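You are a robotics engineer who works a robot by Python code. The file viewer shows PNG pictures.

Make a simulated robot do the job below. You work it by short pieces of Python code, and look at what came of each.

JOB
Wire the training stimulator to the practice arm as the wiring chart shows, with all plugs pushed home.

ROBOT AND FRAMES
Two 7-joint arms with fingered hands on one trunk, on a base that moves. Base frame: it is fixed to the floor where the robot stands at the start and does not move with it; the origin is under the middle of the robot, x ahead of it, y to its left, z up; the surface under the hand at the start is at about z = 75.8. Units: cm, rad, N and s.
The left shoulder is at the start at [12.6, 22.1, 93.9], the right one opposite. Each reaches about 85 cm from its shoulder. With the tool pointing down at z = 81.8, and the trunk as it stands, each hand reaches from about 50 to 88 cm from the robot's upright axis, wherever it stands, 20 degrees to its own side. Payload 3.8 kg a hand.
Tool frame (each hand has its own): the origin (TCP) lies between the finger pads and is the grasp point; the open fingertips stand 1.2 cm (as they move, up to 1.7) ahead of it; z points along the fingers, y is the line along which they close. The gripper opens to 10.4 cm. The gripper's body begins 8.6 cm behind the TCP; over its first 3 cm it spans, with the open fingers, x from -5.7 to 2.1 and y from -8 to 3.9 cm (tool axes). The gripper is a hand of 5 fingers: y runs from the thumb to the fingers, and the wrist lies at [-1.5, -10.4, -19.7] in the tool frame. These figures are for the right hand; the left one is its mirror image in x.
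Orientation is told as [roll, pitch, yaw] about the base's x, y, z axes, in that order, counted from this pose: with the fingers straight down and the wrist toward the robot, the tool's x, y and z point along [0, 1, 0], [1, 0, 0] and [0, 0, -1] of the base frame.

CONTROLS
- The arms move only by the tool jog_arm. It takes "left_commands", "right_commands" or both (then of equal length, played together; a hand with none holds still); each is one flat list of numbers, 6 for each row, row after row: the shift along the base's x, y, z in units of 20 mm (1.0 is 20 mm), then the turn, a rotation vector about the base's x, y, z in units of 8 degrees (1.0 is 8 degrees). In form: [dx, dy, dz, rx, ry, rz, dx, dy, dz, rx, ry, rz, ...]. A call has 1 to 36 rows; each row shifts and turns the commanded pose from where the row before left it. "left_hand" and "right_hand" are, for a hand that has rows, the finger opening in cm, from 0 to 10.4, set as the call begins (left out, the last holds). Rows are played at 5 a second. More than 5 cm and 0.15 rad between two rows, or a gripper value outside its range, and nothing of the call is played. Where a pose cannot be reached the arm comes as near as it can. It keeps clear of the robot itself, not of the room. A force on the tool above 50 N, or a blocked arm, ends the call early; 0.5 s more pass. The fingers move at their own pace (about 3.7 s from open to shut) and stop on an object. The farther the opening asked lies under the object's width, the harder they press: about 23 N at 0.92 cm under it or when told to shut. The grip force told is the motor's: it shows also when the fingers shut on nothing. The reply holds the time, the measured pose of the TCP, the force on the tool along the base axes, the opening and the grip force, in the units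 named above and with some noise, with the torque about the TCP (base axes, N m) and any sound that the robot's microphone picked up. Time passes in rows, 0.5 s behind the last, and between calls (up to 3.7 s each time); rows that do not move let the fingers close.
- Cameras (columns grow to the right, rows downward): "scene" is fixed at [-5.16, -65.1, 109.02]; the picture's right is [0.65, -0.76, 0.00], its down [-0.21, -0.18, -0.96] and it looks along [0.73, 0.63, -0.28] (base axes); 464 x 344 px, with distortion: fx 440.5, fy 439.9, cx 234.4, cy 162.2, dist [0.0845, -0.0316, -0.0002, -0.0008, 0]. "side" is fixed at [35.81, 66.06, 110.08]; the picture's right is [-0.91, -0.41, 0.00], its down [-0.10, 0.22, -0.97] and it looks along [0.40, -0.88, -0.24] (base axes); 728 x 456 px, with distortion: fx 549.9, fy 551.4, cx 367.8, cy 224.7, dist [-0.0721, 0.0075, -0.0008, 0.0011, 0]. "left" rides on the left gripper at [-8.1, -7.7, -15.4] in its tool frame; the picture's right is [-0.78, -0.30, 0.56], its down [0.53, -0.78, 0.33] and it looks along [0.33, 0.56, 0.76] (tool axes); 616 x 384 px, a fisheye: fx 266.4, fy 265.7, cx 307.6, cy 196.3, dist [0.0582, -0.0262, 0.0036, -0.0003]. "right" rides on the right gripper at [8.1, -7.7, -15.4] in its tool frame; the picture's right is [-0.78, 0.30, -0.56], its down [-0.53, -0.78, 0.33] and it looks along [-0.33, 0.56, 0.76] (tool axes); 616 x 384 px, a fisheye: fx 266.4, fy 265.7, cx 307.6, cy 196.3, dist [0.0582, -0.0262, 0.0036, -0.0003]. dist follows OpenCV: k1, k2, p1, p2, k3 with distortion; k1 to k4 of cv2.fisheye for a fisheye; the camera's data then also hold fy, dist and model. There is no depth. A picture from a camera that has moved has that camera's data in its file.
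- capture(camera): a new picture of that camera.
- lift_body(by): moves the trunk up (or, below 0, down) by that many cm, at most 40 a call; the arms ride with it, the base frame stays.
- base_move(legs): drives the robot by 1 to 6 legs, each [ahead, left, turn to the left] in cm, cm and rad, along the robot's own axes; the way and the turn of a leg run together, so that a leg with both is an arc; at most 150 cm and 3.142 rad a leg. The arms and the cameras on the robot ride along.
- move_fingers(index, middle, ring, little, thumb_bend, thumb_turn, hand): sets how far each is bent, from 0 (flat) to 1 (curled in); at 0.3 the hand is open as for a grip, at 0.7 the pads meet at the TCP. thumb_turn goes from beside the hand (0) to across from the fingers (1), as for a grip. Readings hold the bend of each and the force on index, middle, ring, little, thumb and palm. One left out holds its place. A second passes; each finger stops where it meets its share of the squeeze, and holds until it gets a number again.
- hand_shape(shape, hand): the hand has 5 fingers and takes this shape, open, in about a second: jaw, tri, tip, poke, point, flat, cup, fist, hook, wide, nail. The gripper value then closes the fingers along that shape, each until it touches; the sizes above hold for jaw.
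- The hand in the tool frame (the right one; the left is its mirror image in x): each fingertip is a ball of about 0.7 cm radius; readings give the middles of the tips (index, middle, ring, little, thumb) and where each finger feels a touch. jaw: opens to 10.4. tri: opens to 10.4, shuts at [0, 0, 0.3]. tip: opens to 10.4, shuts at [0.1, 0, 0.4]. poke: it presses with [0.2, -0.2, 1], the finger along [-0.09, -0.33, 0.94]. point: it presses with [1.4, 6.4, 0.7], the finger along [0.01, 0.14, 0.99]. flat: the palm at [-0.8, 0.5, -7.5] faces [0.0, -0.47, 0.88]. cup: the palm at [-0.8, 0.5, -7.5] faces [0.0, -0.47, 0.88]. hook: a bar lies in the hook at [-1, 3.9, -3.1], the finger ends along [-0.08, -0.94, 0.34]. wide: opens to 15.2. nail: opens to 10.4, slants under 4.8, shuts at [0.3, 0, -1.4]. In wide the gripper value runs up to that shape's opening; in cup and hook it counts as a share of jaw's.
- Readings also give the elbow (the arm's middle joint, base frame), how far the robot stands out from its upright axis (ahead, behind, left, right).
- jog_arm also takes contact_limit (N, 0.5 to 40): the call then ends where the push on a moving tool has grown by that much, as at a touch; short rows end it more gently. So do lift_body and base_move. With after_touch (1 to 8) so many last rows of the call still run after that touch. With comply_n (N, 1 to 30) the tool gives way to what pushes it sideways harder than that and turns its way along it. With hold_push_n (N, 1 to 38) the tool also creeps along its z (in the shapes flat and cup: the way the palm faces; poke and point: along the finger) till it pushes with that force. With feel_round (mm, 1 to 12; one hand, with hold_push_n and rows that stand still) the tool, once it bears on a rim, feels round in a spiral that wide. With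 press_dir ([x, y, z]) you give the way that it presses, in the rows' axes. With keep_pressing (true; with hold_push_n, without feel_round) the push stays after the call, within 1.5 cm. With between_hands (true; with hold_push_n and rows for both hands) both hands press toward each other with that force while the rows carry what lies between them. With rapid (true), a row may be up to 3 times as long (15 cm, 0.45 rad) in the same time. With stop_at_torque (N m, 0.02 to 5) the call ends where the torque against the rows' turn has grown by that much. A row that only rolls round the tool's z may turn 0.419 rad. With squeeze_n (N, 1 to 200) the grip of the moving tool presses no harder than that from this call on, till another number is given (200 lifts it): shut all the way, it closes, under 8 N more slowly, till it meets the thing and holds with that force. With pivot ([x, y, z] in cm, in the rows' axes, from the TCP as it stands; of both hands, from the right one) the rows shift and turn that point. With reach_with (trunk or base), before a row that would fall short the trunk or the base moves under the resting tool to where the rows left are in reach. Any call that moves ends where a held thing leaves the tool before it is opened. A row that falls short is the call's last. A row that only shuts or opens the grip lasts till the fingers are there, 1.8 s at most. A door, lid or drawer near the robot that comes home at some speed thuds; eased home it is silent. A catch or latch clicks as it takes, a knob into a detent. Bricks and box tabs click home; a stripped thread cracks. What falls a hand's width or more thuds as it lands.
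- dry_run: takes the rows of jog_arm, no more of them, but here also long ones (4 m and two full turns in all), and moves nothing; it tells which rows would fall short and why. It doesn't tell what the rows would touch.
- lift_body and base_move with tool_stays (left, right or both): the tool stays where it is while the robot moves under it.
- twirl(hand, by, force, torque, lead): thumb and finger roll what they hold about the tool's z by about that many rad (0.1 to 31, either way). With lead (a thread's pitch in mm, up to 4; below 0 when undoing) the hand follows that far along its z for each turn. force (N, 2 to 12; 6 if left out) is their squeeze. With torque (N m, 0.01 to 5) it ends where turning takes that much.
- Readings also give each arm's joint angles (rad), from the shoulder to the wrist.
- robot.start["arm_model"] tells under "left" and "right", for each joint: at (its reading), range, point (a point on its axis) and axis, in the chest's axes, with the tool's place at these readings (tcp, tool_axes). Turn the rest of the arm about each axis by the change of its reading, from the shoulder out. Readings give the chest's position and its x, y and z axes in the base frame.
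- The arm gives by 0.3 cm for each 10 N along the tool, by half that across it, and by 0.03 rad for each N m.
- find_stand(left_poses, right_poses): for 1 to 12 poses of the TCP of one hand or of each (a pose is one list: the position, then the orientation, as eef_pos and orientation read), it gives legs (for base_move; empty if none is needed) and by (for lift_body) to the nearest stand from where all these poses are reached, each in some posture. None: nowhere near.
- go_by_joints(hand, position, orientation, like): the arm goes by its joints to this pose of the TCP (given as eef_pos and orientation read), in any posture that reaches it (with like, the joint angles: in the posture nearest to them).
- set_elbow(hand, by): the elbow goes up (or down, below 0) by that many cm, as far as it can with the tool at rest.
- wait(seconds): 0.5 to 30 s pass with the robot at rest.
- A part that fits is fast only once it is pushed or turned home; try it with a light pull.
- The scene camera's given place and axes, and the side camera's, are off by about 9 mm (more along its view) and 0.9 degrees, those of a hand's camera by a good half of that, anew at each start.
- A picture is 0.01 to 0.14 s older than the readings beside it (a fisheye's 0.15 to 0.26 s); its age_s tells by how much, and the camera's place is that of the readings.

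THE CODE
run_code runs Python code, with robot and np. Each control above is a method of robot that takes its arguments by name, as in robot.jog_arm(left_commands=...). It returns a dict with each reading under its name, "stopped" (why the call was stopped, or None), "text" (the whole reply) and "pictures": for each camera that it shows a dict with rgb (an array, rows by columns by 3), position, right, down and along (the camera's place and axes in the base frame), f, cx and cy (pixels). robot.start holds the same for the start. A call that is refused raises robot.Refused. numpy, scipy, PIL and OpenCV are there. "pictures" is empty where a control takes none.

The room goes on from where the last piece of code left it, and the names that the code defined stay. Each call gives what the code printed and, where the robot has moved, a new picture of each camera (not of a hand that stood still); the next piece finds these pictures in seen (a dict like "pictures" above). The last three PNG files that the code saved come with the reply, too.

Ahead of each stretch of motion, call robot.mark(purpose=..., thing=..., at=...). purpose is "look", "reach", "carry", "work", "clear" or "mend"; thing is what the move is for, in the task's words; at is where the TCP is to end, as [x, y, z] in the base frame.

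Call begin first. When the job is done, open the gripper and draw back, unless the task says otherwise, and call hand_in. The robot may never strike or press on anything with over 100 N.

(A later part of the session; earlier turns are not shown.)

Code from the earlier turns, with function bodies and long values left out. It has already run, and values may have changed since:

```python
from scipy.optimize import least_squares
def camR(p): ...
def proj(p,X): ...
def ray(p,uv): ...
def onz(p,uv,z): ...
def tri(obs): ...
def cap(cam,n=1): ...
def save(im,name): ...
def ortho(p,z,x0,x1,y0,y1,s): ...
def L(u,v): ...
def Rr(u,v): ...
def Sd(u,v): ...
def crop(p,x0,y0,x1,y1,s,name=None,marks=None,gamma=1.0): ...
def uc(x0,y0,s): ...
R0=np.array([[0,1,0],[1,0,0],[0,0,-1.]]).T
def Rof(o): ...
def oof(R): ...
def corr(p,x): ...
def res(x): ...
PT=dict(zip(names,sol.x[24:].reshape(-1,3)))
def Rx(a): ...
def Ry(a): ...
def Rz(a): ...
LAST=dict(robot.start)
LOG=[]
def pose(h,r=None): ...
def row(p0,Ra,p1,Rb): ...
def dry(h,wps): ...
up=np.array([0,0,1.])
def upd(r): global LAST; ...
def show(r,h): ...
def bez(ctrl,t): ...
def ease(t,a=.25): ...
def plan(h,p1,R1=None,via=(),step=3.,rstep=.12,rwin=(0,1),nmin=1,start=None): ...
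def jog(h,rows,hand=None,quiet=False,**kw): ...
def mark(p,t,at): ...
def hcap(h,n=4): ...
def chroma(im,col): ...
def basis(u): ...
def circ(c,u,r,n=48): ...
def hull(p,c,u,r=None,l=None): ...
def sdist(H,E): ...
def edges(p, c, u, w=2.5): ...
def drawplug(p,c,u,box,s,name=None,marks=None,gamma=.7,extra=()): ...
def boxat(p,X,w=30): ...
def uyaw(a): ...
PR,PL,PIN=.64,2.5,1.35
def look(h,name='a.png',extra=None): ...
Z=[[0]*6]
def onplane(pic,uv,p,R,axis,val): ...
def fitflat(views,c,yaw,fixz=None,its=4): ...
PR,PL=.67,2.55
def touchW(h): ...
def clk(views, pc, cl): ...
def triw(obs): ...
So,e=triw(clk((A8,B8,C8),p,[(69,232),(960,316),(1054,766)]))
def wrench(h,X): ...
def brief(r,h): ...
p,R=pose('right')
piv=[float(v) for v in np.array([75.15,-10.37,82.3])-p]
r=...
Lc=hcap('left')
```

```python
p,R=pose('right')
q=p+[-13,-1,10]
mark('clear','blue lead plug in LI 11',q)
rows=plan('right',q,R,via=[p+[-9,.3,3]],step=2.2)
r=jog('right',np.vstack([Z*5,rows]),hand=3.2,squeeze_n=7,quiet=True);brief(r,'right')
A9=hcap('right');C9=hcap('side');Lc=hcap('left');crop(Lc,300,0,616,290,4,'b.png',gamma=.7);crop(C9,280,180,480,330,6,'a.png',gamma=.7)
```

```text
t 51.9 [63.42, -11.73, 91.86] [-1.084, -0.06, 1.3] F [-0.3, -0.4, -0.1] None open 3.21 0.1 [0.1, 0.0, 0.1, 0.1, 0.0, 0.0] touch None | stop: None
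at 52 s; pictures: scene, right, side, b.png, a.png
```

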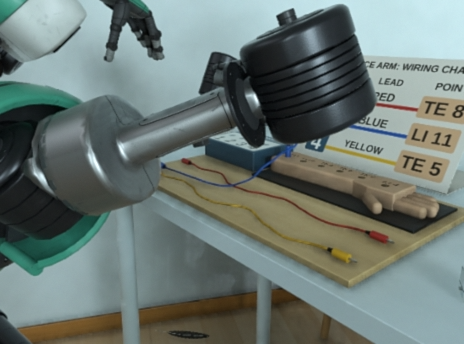

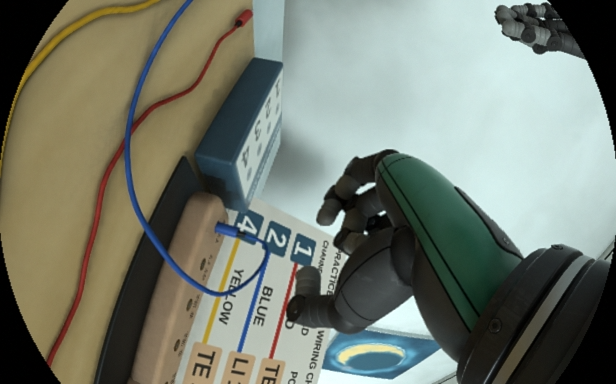

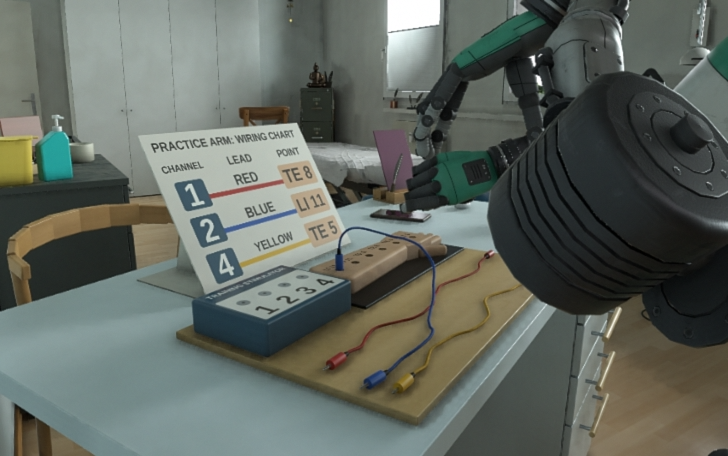

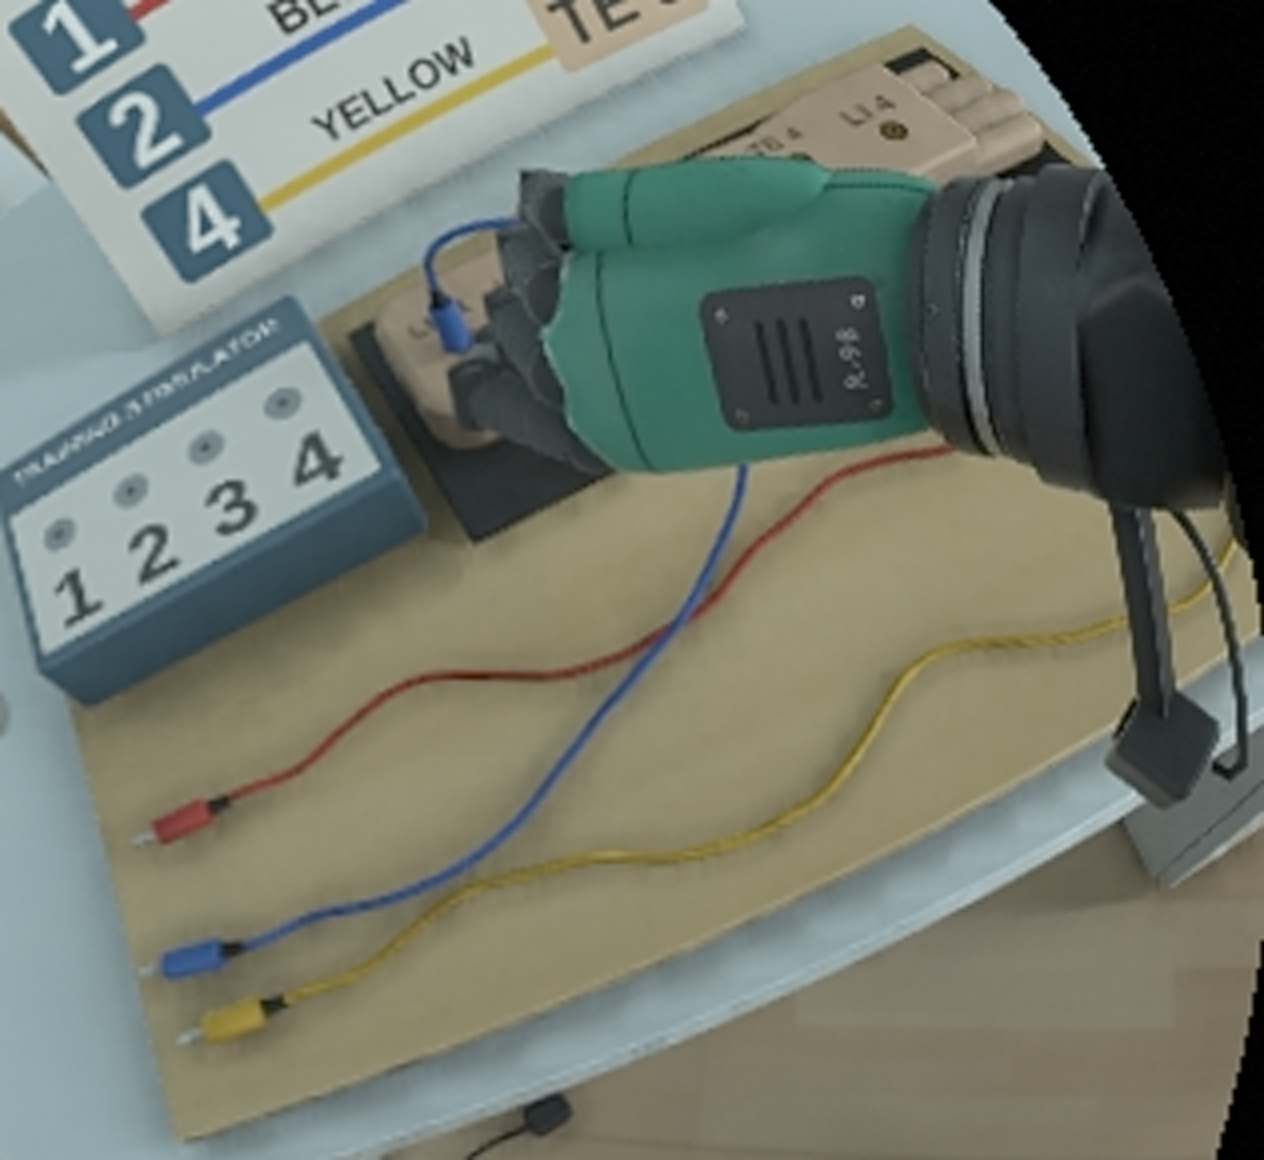

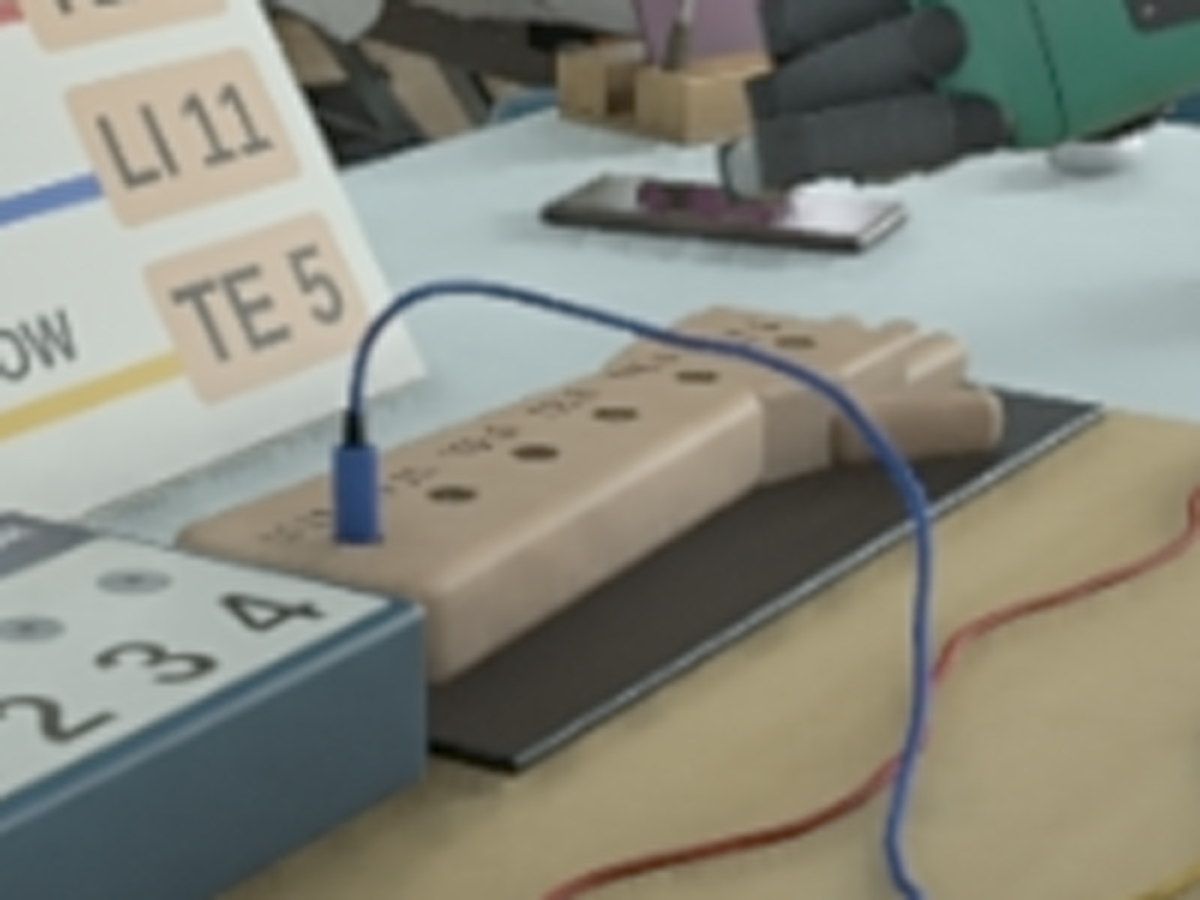

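```python
aA=50
cR=np.array([56.66,-40.6,77.65]);G=Rz(-8.3)@Rx(-aA)@R0;gn=np.array([.25,0,-1.43])
tgt=cR-G@gn
mark('reach','red lead, plug for the practice arm',tgt)
p,R=pose('right');pre=tgt+3*up
rows=plan('right',pre,G,via=[p+[-4,-12,2],pre+7*up],step=3.2,rstep=.12,rwin=(0,.9));print(len(rows))
t=robot.dry_run(right_commands=[float(v) for v in rows.ravel()])['text'];print(t)
if t.startswith('every'):
    r=jog('right',np.vstack([rows,Z]),hand=2.4)
    A5,B5,C5=look('right',extra=cR)
    for vs in ([A5],[B5],[A5,B5]):
        x,Es=fitflat(vs,cR,-98.3,77.68);print(x[:3].round(2),np.degrees(x[3]).round(1))
    p,R=pose('right');print(p+R@gn)
```

```text
22
every row is in reach
right fingertips at the last pose, as now bent (base frame): [[59.0, -40.9, 80.6], [56.7, -38.8, 83.6], [56.2, -39.0, 85.4], [56.1, -39.3, 86.6], [54.4, -40.2, 80.7]]
time: 56.6
right_eef_pos: [56.62, -41.62, 80.01]
right_orientation: [-0.872, 0.001, -0.143]
right_contact_force: [0.2, -0.4, 0.4]
right_wrist_torque: [-0.01, -0.02, 0.03]
right_opening: 2.32
right_finger_force: 0.1
right_shape: nail
right_bend: [0.71, 0.93, 0.95, 0.96, 0.5, 1.0]
right_finger forces: [0.0, 0.1, 0.1, 0.0, 0.1, 0.0]
right_fingertips: [[0.17, 1.83, -1.25], [-0.87, -0.39, -4.74], [-2.5, -0.69, -5.53], [-3.69, -0.79, -6.23], [0.17, -2.01, -1.48]]
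right_joint angles: [-0.431, 2.0, 0.768, 2.107, 0.747, -1.6, 0.784]
right_elbow: [24.67, -47.74, 101.62]
right joints allow a turn about the tool's z of: [1.047, -2.618]
stopped: None
camTCP-read [ 0.04 -0.06 -0.08]
[ 56.8  -40.1   77.68] -95.3
[ 56.7  -40.46  77.68] -98.4
[ 56.8  -40.19  77.68] -95.4
[ 56.79966862 -40.37726387  80.73850951]
at 57 s; pictures: scene, right, side, a.png
```

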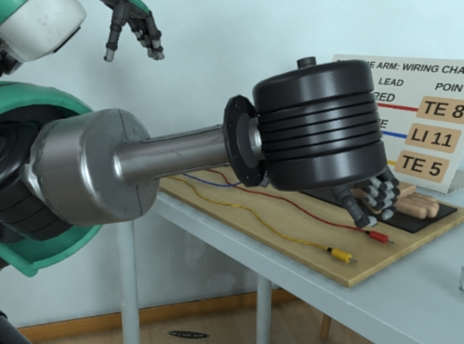

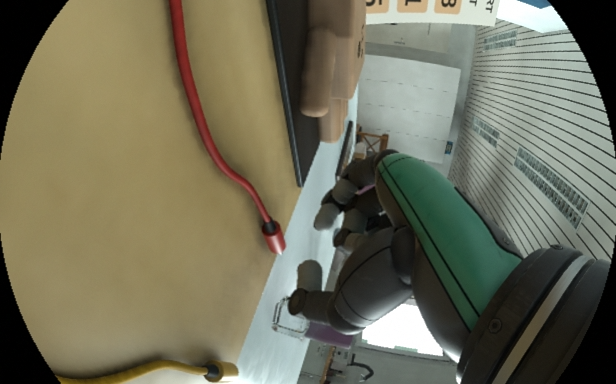

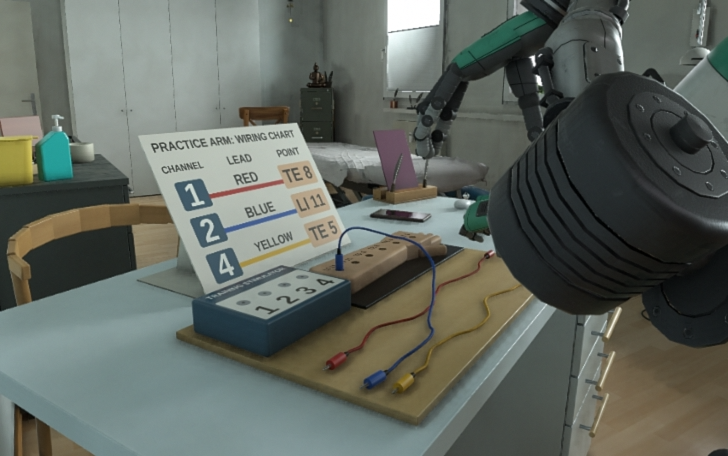

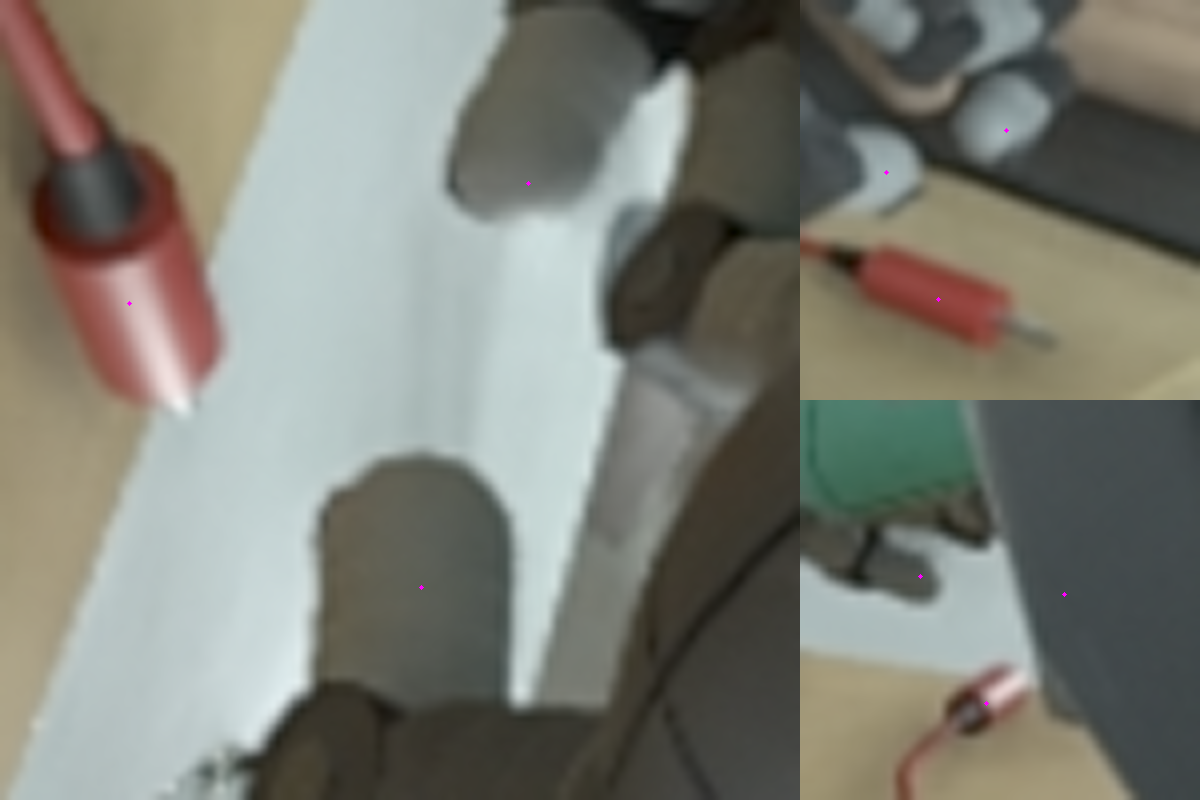

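```python
p,R=pose('right');pc=p+R@gn
d=np.array([56.77,-40.22,78.05])-pc
r=jog('right',plan('right',p+d,step=.9),quiet=True);brief(r,'right');touchW('right')
r=jog('right',Z*4,hand=1.7,squeeze_n=7,hold_push_n=3.5,press_dir=[0,0,-1],quiet=True);brief(r,'right');touchW('right');print(r['right_wrist_torque'])
A6,B6,C6=look('right','a.png')
p,R=pose('right')
if (p+R@gn)[2]<77.92:
    r=jog('right',Z*3,hand=0,squeeze_n=7,hold_push_n=3,press_dir=[0,0,-1],quiet=True);brief(r,'right');touchW('right')
    A6,B6,C6=look('right','b.png')
```

```text
t 57.8 [56.46, -41.67, 77.16] [-0.872, 0.001, -0.143] F [1.2, -0.9, -0.3] None open 2.32 0.1 [0.0, 0.1, 0.0, 0.0, 0.1, 0.1] touch None | stop: None
tipsW [[58.42, -40.88, 77.83], [54.65, -40.15, 77.98]] touchW None
t 59.7 [56.6, -41.57, 77.02] [-0.87, -0.001, -0.143] F [-0.3, -0.5, 5.6] [-0.55, -0.22, 3.37] open 1.66 0.0 [2.8, 0.0, 0.1, 0.0, 2.9, 0.0] touch [[0.7, 1.11, -0.57], None, None, None, [0.66, -1.13, -0.81]] | stop: None
tipsW [[58.44, -40.57, 77.74], [55.14, -40.1, 77.88]] touchW [[57.83, -40.85, 76.85], None, None, None, [55.63, -40.37, 77.04]]
[0.06, 0.0, 0.0]
camTCP-read [-0.02 -0.09  0.06]
t 61.4 [56.44, -41.64, 77.08] [-0.87, 0.0, -0.143] F [0.9, -0.7, 2.6] [0.87, -0.16, 2.4] open 0.96 6.9 [7.5, 0.0, 0.1, 0.0, 4.7, 0.0] touch [[0.32, 0.52, -0.94], None, None, None, [0.2, -0.69, -1.09]] | stop: None
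tipsW [[57.73, -40.53, 77.76], [55.37, -40.06, 77.86]] touchW [[57.09, -40.8, 77.44], None, None, None, [55.89, -40.59, 77.63]]
camTCP-read [ 0.15 -0.07  0.03]
at 61 s; pictures: scene, right, side, a.png, b.png
```

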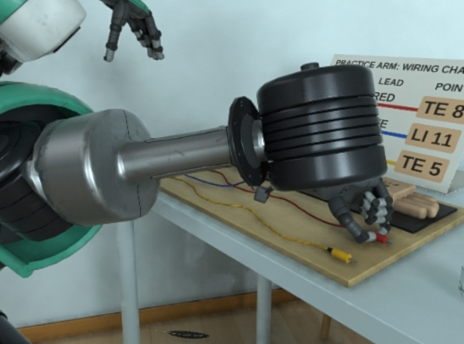

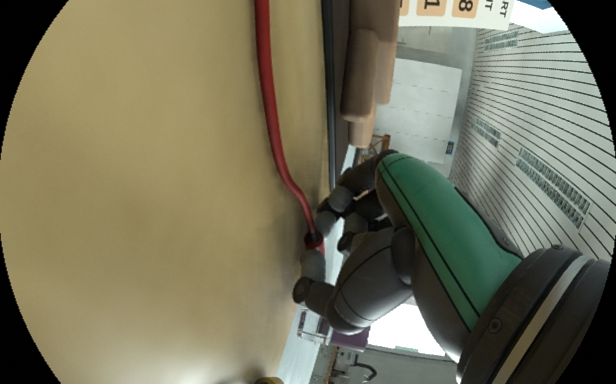

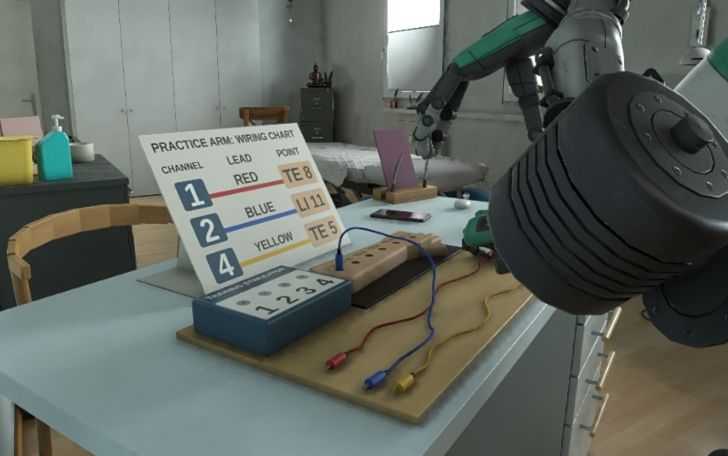

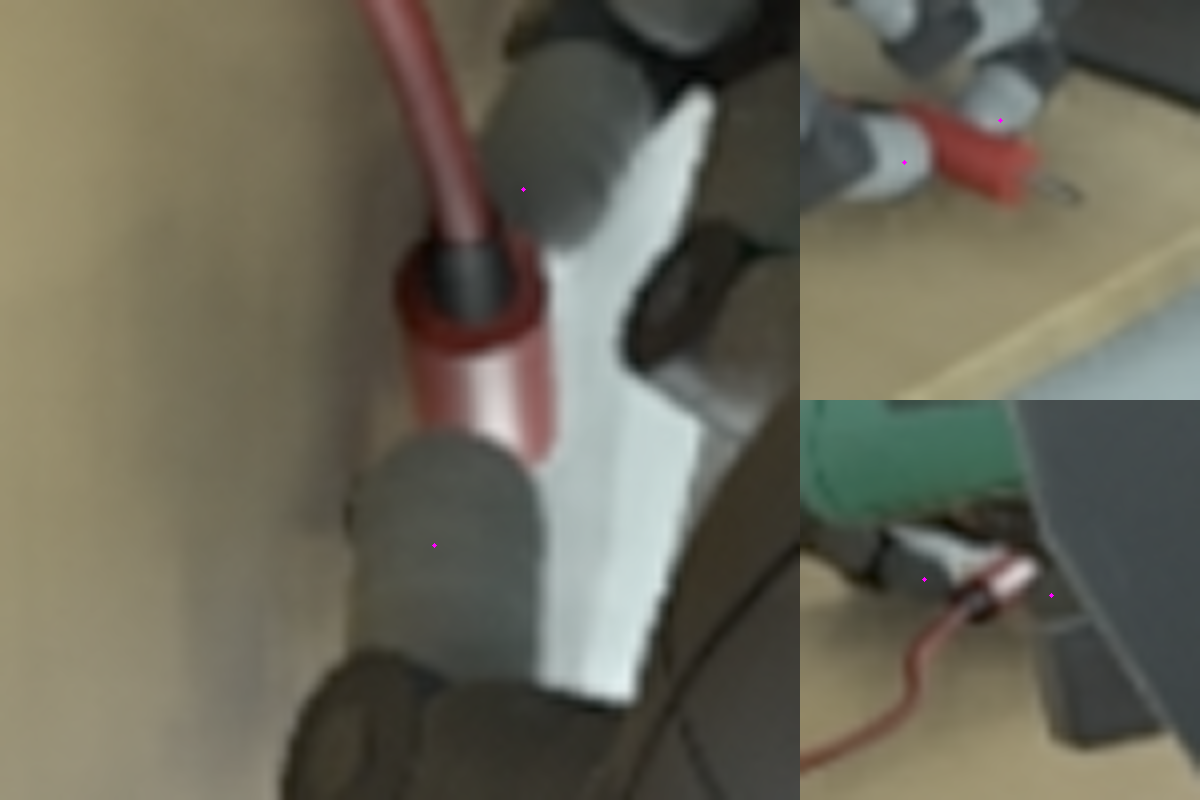

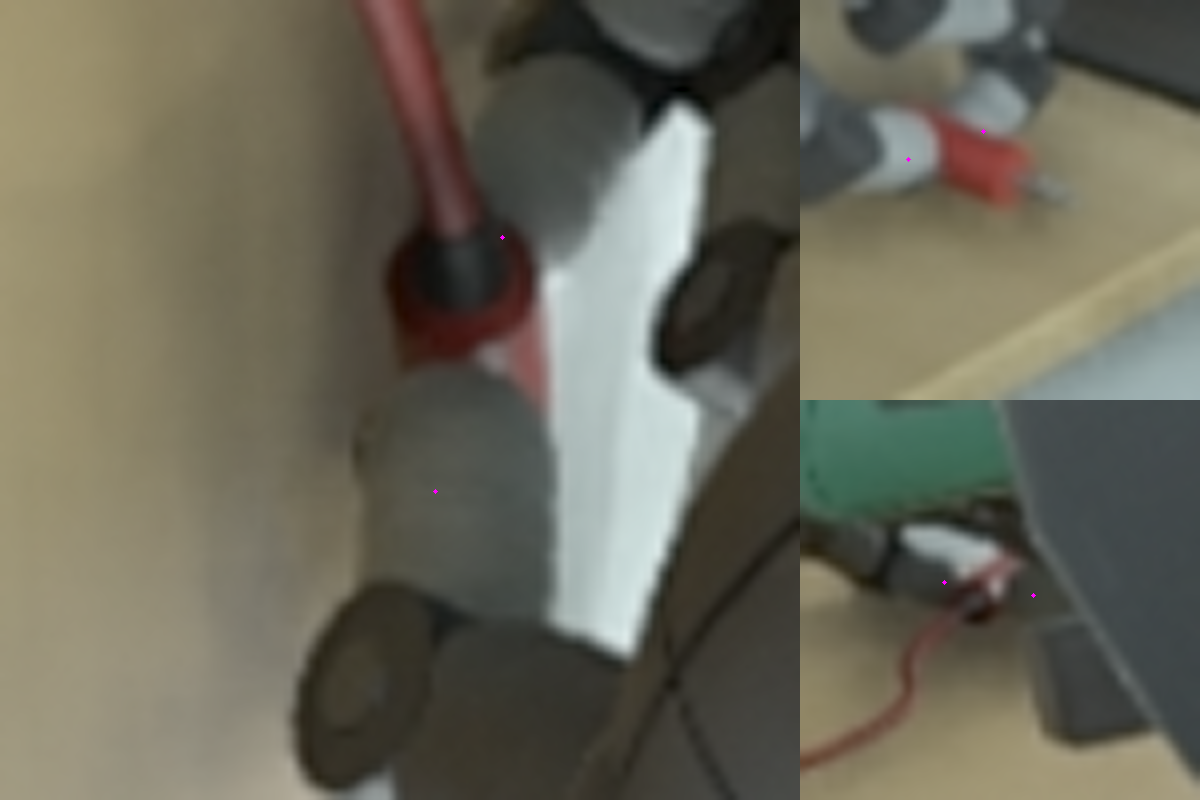

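```python
def uA(a,h='right'): return np.array([-np.cos(np.radians(a))*(1 if h=='right' else -1),0,np.sin(np.radians(a))])
def wA(a,h='right'): return np.array([np.sin(np.radians(a))*(1 if h=='right' else -1),0,np.cos(np.radians(a))])
def holdoff(h,a):
    t=LOG[-1].get(h+'_touch')
    if t is None or t[0] is None or t[4] is None: return 9
    g=gn*[1 if h=='right' else -1,1,1]
    return float(((np.array(t[0])+t[4])/2-g)@wA(a,h))
ut=uA(aA);ct=gn+.2*ut;tipt=ct+ut*(PL/2+PIN)
I=Rz(-8)@Rx(90-aA)@R0;print(I@ut)
hov=PT['TE8']+1.0*up-I@tipt
mark('carry','red lead plug to point TE 8',hov-2.3*up)
p,R=pose('right')
r=jog('right',plan('right',p+3.5*up,step=1.0),quiet=True);brief(r,'right');off=holdoff('right',aA);print(off)
if abs(off)<.3:
    p,R=pose('right')
    rows=plan('right',hov,I,via=[p+8*up,hov+5*up],step=2.4,rstep=.12,rwin=(0,.9));print(len(rows))
    r=jog('right',np.vstack([rows,Z]));touchW('right');print(holdoff('right',aA))
A8,B8,C8=look('right',extra=[PT['TE8'],pose('right')[0]+pose('right')[1]@tipt])
p,R=pose('right');L8=hcap('left');crop(L8,*boxat(L8,p,25),16,'b.png',marks=proj(L8,[PT['TE8'],p+R@tipt]),gamma=.7)
```

```text
[-1.12931041e-17 -8.40568228e-17 -1.00000000e+00]
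t 62.9 [56.49, -41.69, 80.31] [-0.867, 0.002, -0.143] F [-0.2, -0.3, -0.1] None open 0.9 3.2 [2.4, 0.1, 0.0, 0.1, 2.4, 0.0] touch [[0.35, 0.61, -1.29], None, None, None, [0.37, -0.67, -1.34]] | stop: None
0.1581854638570396
23
time: 68.1
right_eef_pos: [74.18, -19.11, 83.68]
right_orientation: [0.698, -0.001, -0.143]
right_contact_force: [0.6, -0.5, 0.6]
right_wrist_torque: [-0.02, -0.01, 0.0]
right_opening: 0.89
right_finger_force: 2.3
right_shape: nail
right_bend: [0.74, 0.98, 0.99, 1.0, 0.5, 1.0]
right_finger forces: [2.4, 0.0, 0.1, 0.0, 2.4, 0.0]
right_fingertips: [[0.31, 1.12, -1.42], [-0.81, -0.33, -5.42], [-2.43, -0.64, -6.15], [-3.59, -0.71, -6.75], [0.16, -1.3, -1.52]]
right_touch: [[0.4, 0.52, -1.16], -, -, -, [0.38, -0.7, -1.4]]
right_joint angles: [-0.81, 2.211, 1.201, 1.459, 1.895, -0.593, 0.801]
right_elbow: [31.58, -43.53, 99.46]
right joints allow a turn about the tool's z of: [1.047, -1.047]
stopped: None
tipsW [[75.19, -19.94, 84.97], [72.77, -19.77, 84.95]] touchW [[74.63, -19.62, 84.83], None, None, None, [73.4, -19.61, 85.0]]
0.20366436348963793
camTCP-read [-0.1   0.07  0.06]
at 68 s; pictures: scene, right, side, a.png, b.png
```

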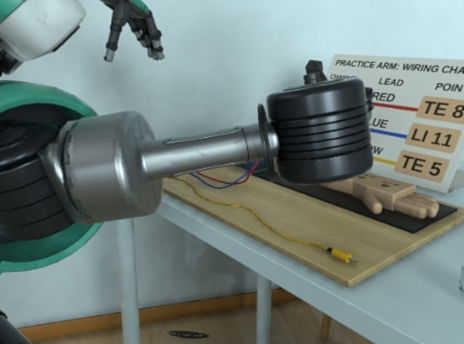

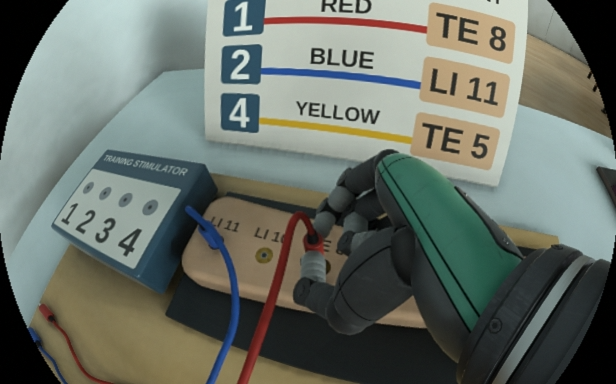

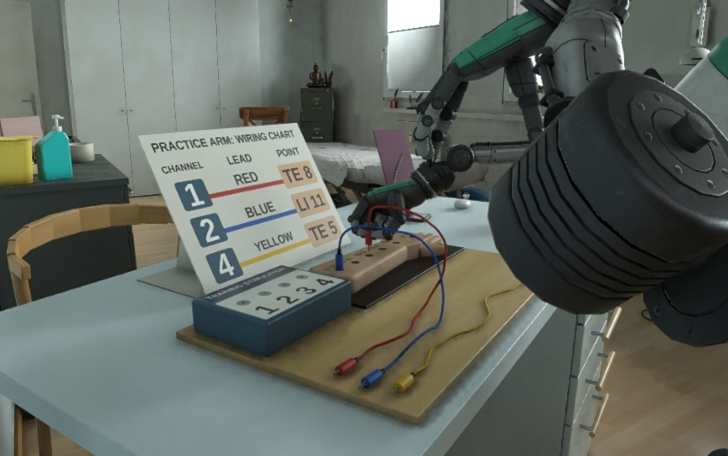

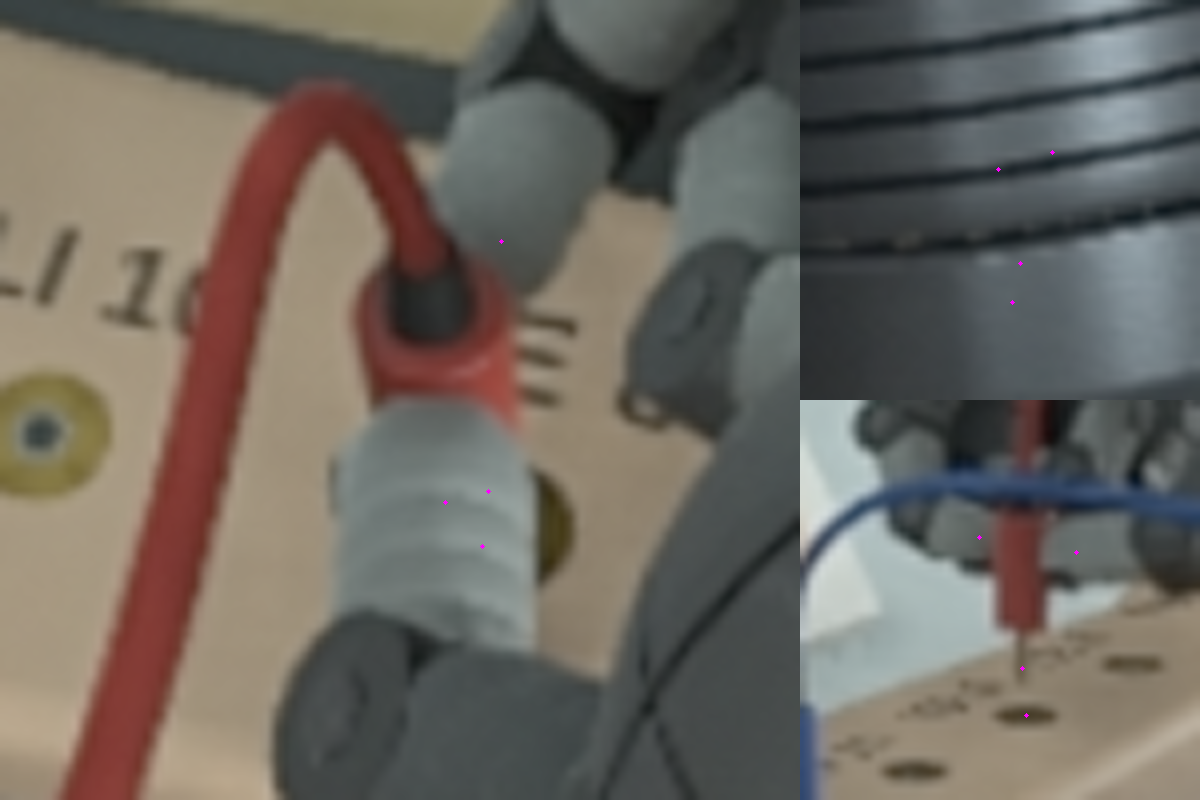

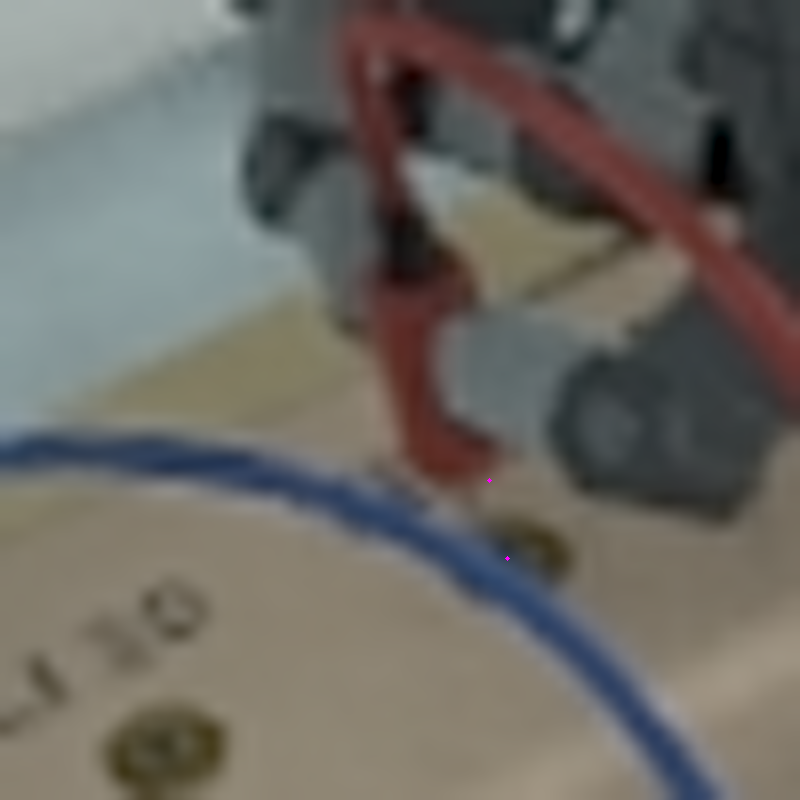

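```python
def sheet(v,pc,w,s,off=(0,0)):
    b=boxat(v,pc,w);f=uc(b[0],b[1],s);return lambda x,y:np.array(f(x-off[0],y-off[1]))
def align(v,prs):
    # shift the camera a little so that known points fall on their pixels
    def mk(d): q=dict(v);q['position']=v['position']+d;return q
    s=least_squares(lambda d:np.r_[np.concatenate([proj(mk(d),X)[0]-u for X,u in prs])/.2,d/.2],np.zeros(3));print('align',s.x.round(2));return mk(s.x)
def uv2(x): u=np.array([x[3],x[4],-1.]);return u/np.linalg.norm(u)
def fitheld(c0,pts,sil=()):
    def rs(x):
        u=uv2(x);r=[(proj(v,x[:3]+u*s)[0]-q)/sg for v,s,q,sg in pts]+[sdist(hull(v,x[:3],u),np.array(E))/.3 for v,E in sil]
        return np.r_[np.concatenate(r),x[3:]/.15]
    s=least_squares(rs,np.r_[c0,0,0]);u=uv2(s.x);print('c',s.x[:3].round(2),'u',u.round(3),'tip',(s.x[:3]+u*(PL/2+PIN)).round(2),'res',s.fun.round(1));return s.x[:3],u
PIN=1.4;PL=2.6;PR=.66
p,R=pose('right');fa=sheet(A8,p,50,8);fc=sheet(C8,p,25,8,(800,400));fl=sheet(L8,p,25,16)
Aa=align(A8,[(PT['LI10'],fa(42,434)),(PT['TE8'],fa(507,527))]);Ca=align(C8,[(PT['TE8'],fc(1026,716)),(PT['LI10'],fc(915,771)),(PT['TE5'],fc(1132,664))]);La=align(L8,[(PT['LI10'],fl(167,748)),(PT['TE8'],fl(515,552))])
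c,u=fitheld(p+R@ct,[(Aa,-PL/2,fa(433,317),.4),(Aa,-PL/2-.9,fa(423,255),1.),(Ca,PL/2,fc(1021,625),.3),(Ca,PL/2+PIN,fc(1022,686),.4),(Ca,-PL/2,fc(1021,507),.6),(La,-PL/2,fl(420,275),.5),(La,PL/2,fl(450,445),.5),(La,-PL/2-.9,fl(403,215),.5)],[(Aa,[fa(520,420),fa(370,398)])])
save(np.hstack([drawplug(v,c,u,boxat(v,c,w),240//w,marks=proj(v,PT['TE8'])) for v,w in((Aa,30),(Ca,20),(La,15))]),'a.png');print(PT['TE8'],(c-p)@R,u@R)
```

```text
align [-0.08  0.23 -0.3 ]
align [0.02 0.02 0.  ]
align [ 0.08  0.05 -0.06]
c [ 73.84 -19.35  84.48] u [ 0.036  0.012 -0.999] tip [ 73.93 -19.32  81.78] res [-0.1 -1.2  0.3  0.7  0.3  1.2 -1.   0.8  1.3  1.4  0.4 -1.3  1.  -0.9
  0.8 -1.7 -1.6 -2.3  0.2  0.1]
[ 73.93065097 -19.74831737  81.04081713] [ 0.29245262 -0.30272814 -0.79697697] [-0.62910354  0.03251331  0.77664125]
at 68 s; pictures: a.png
```

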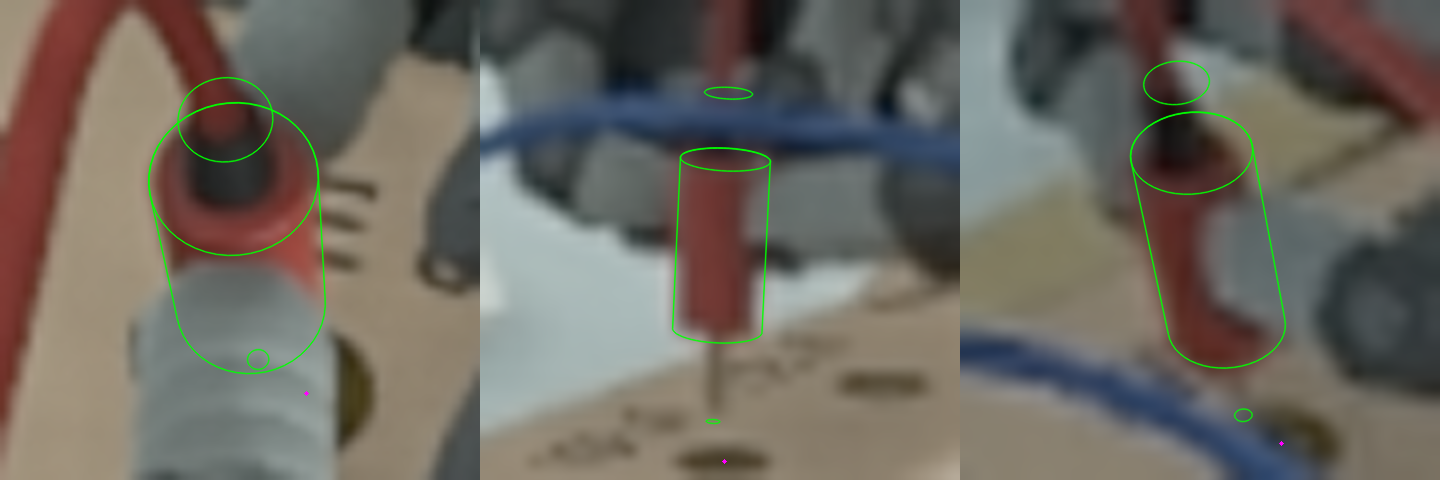

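```python
p,R=pose('right');d=np.array([-.03,-.46,-.76]);So=PT['TE8'];zS=p[2]+d[2];print('pin meets face at TCP z',zS)
mark('work','red lead plug into point TE 8',p+d-PIN*up)
jog('right',plan('right',p+d+.3*up,step=.4),quiet=True)
r=jog('right',[[0,0,-.06,0,0,0]]*9,hand=0,squeeze_n=8,contact_limit=3,quiet=True);brief(r,'right');touchW('right')
def look2(h,extra,name='a.png'):
    o='left' if h=='right' else 'right'
    A=hcap(h);p,R=pose(h);B=hcap('scene');C=hcap('side');O=hcap(o)
    def cr(v,w,s):
        b=boxat(v,p,w);H,W=v['rgb'].shape[:2]
        if b[2]>W or b[3]>H: return np.zeros((2*w*s,2*w*s,3),np.uint8)
        return crop(v,*b,s,marks=proj(v,extra),gamma=.7)
    save(np.hstack([cr(A,50,8),np.vstack([cr(B,25,8),cr(C,25,8)])]),name);save(cr(O,25,16),'b.png');return A,B,C,O
A9,B9,C9,L9=look2('right',[So])
```

```text
pin meets face at TCP z 82.92
t 71.2 [74.06, -19.45, 82.19] [0.697, 0.0, -0.14] F [0.7, 0.6, 1.9] None open 0.88 3.7 [3.8, 0.1, 0.1, 0.0, 3.4, 0.0] touch [[0.27, 0.43, -0.9], None, None, None, [0.46, -0.68, -1.28]] | stop: None
tipsW [[74.95, -20.18, 83.5], [72.75, -19.96, 83.48]] touchW [[74.43, -19.88, 83.05], None, None, None, [73.32, -19.82, 83.47]]
at 71 s; pictures: scene, right, side, a.png, b.png
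```

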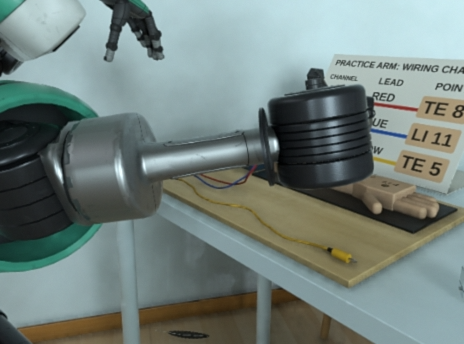

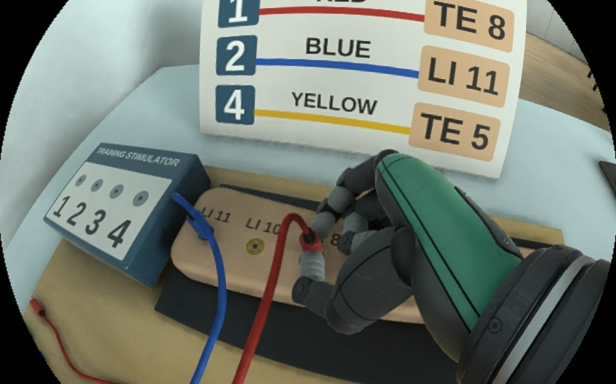

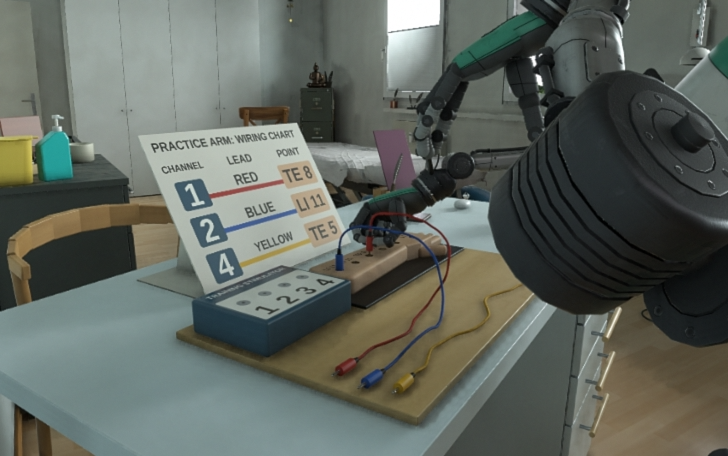

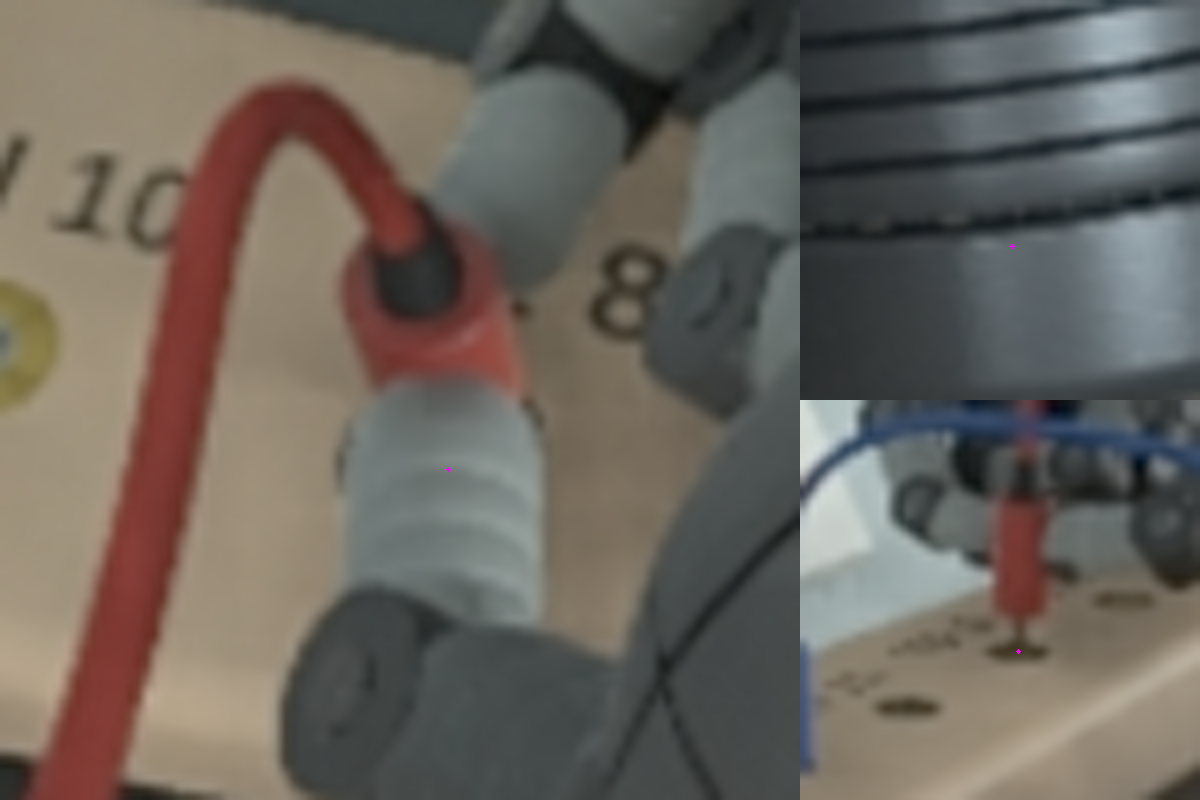

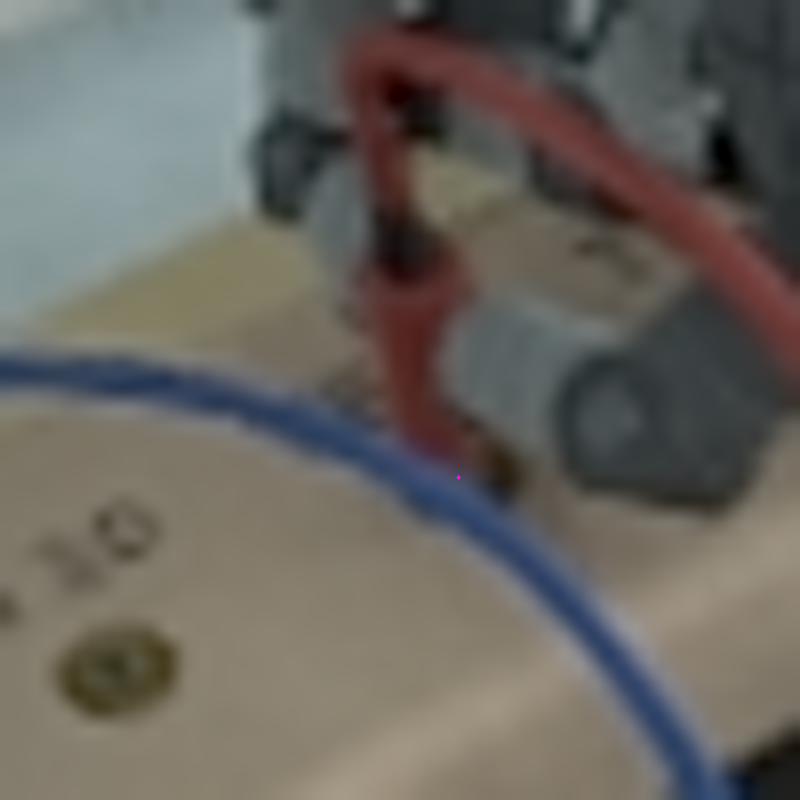

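```python
p,R=pose('right');ty=R[:,1]
n=10;d=-1.5*up-.15*ty
r=jog('right',Z*2+[list(d/n/2)+[0,0,0]]*n+Z*2,hand=0,squeeze_n=20,contact_limit=20,quiet=True);brief(r,'right');touchW('right');wrench('right',So)
A9,B9,C9,L9=look2('right',[So])
```

```text
t 74.3 [73.97, -19.54, 81.55] [0.7, -0.008, -0.145] F [1.6, -2.6, 11.6] [1.62, -3.0, 12.09] open 0.71 19.8 [21.8, 0.1, 0.0, 0.1, 19.5, 0.0] touch [[0.49, 0.46, -0.78], None, None, None, [0.25, -0.64, -0.94]] | stop: None
tipsW [[74.9, -20.18, 82.94], [72.59, -20.06, 82.86]] touchW [[74.4, -19.73, 82.47], None, None, None, [73.27, -19.86, 82.42]]
F [ 1.62 -3.   12.09] M at socket [0.08  0.023 0.015]
at 74 s; pictures: scene, right, side, a.png, b.png
```

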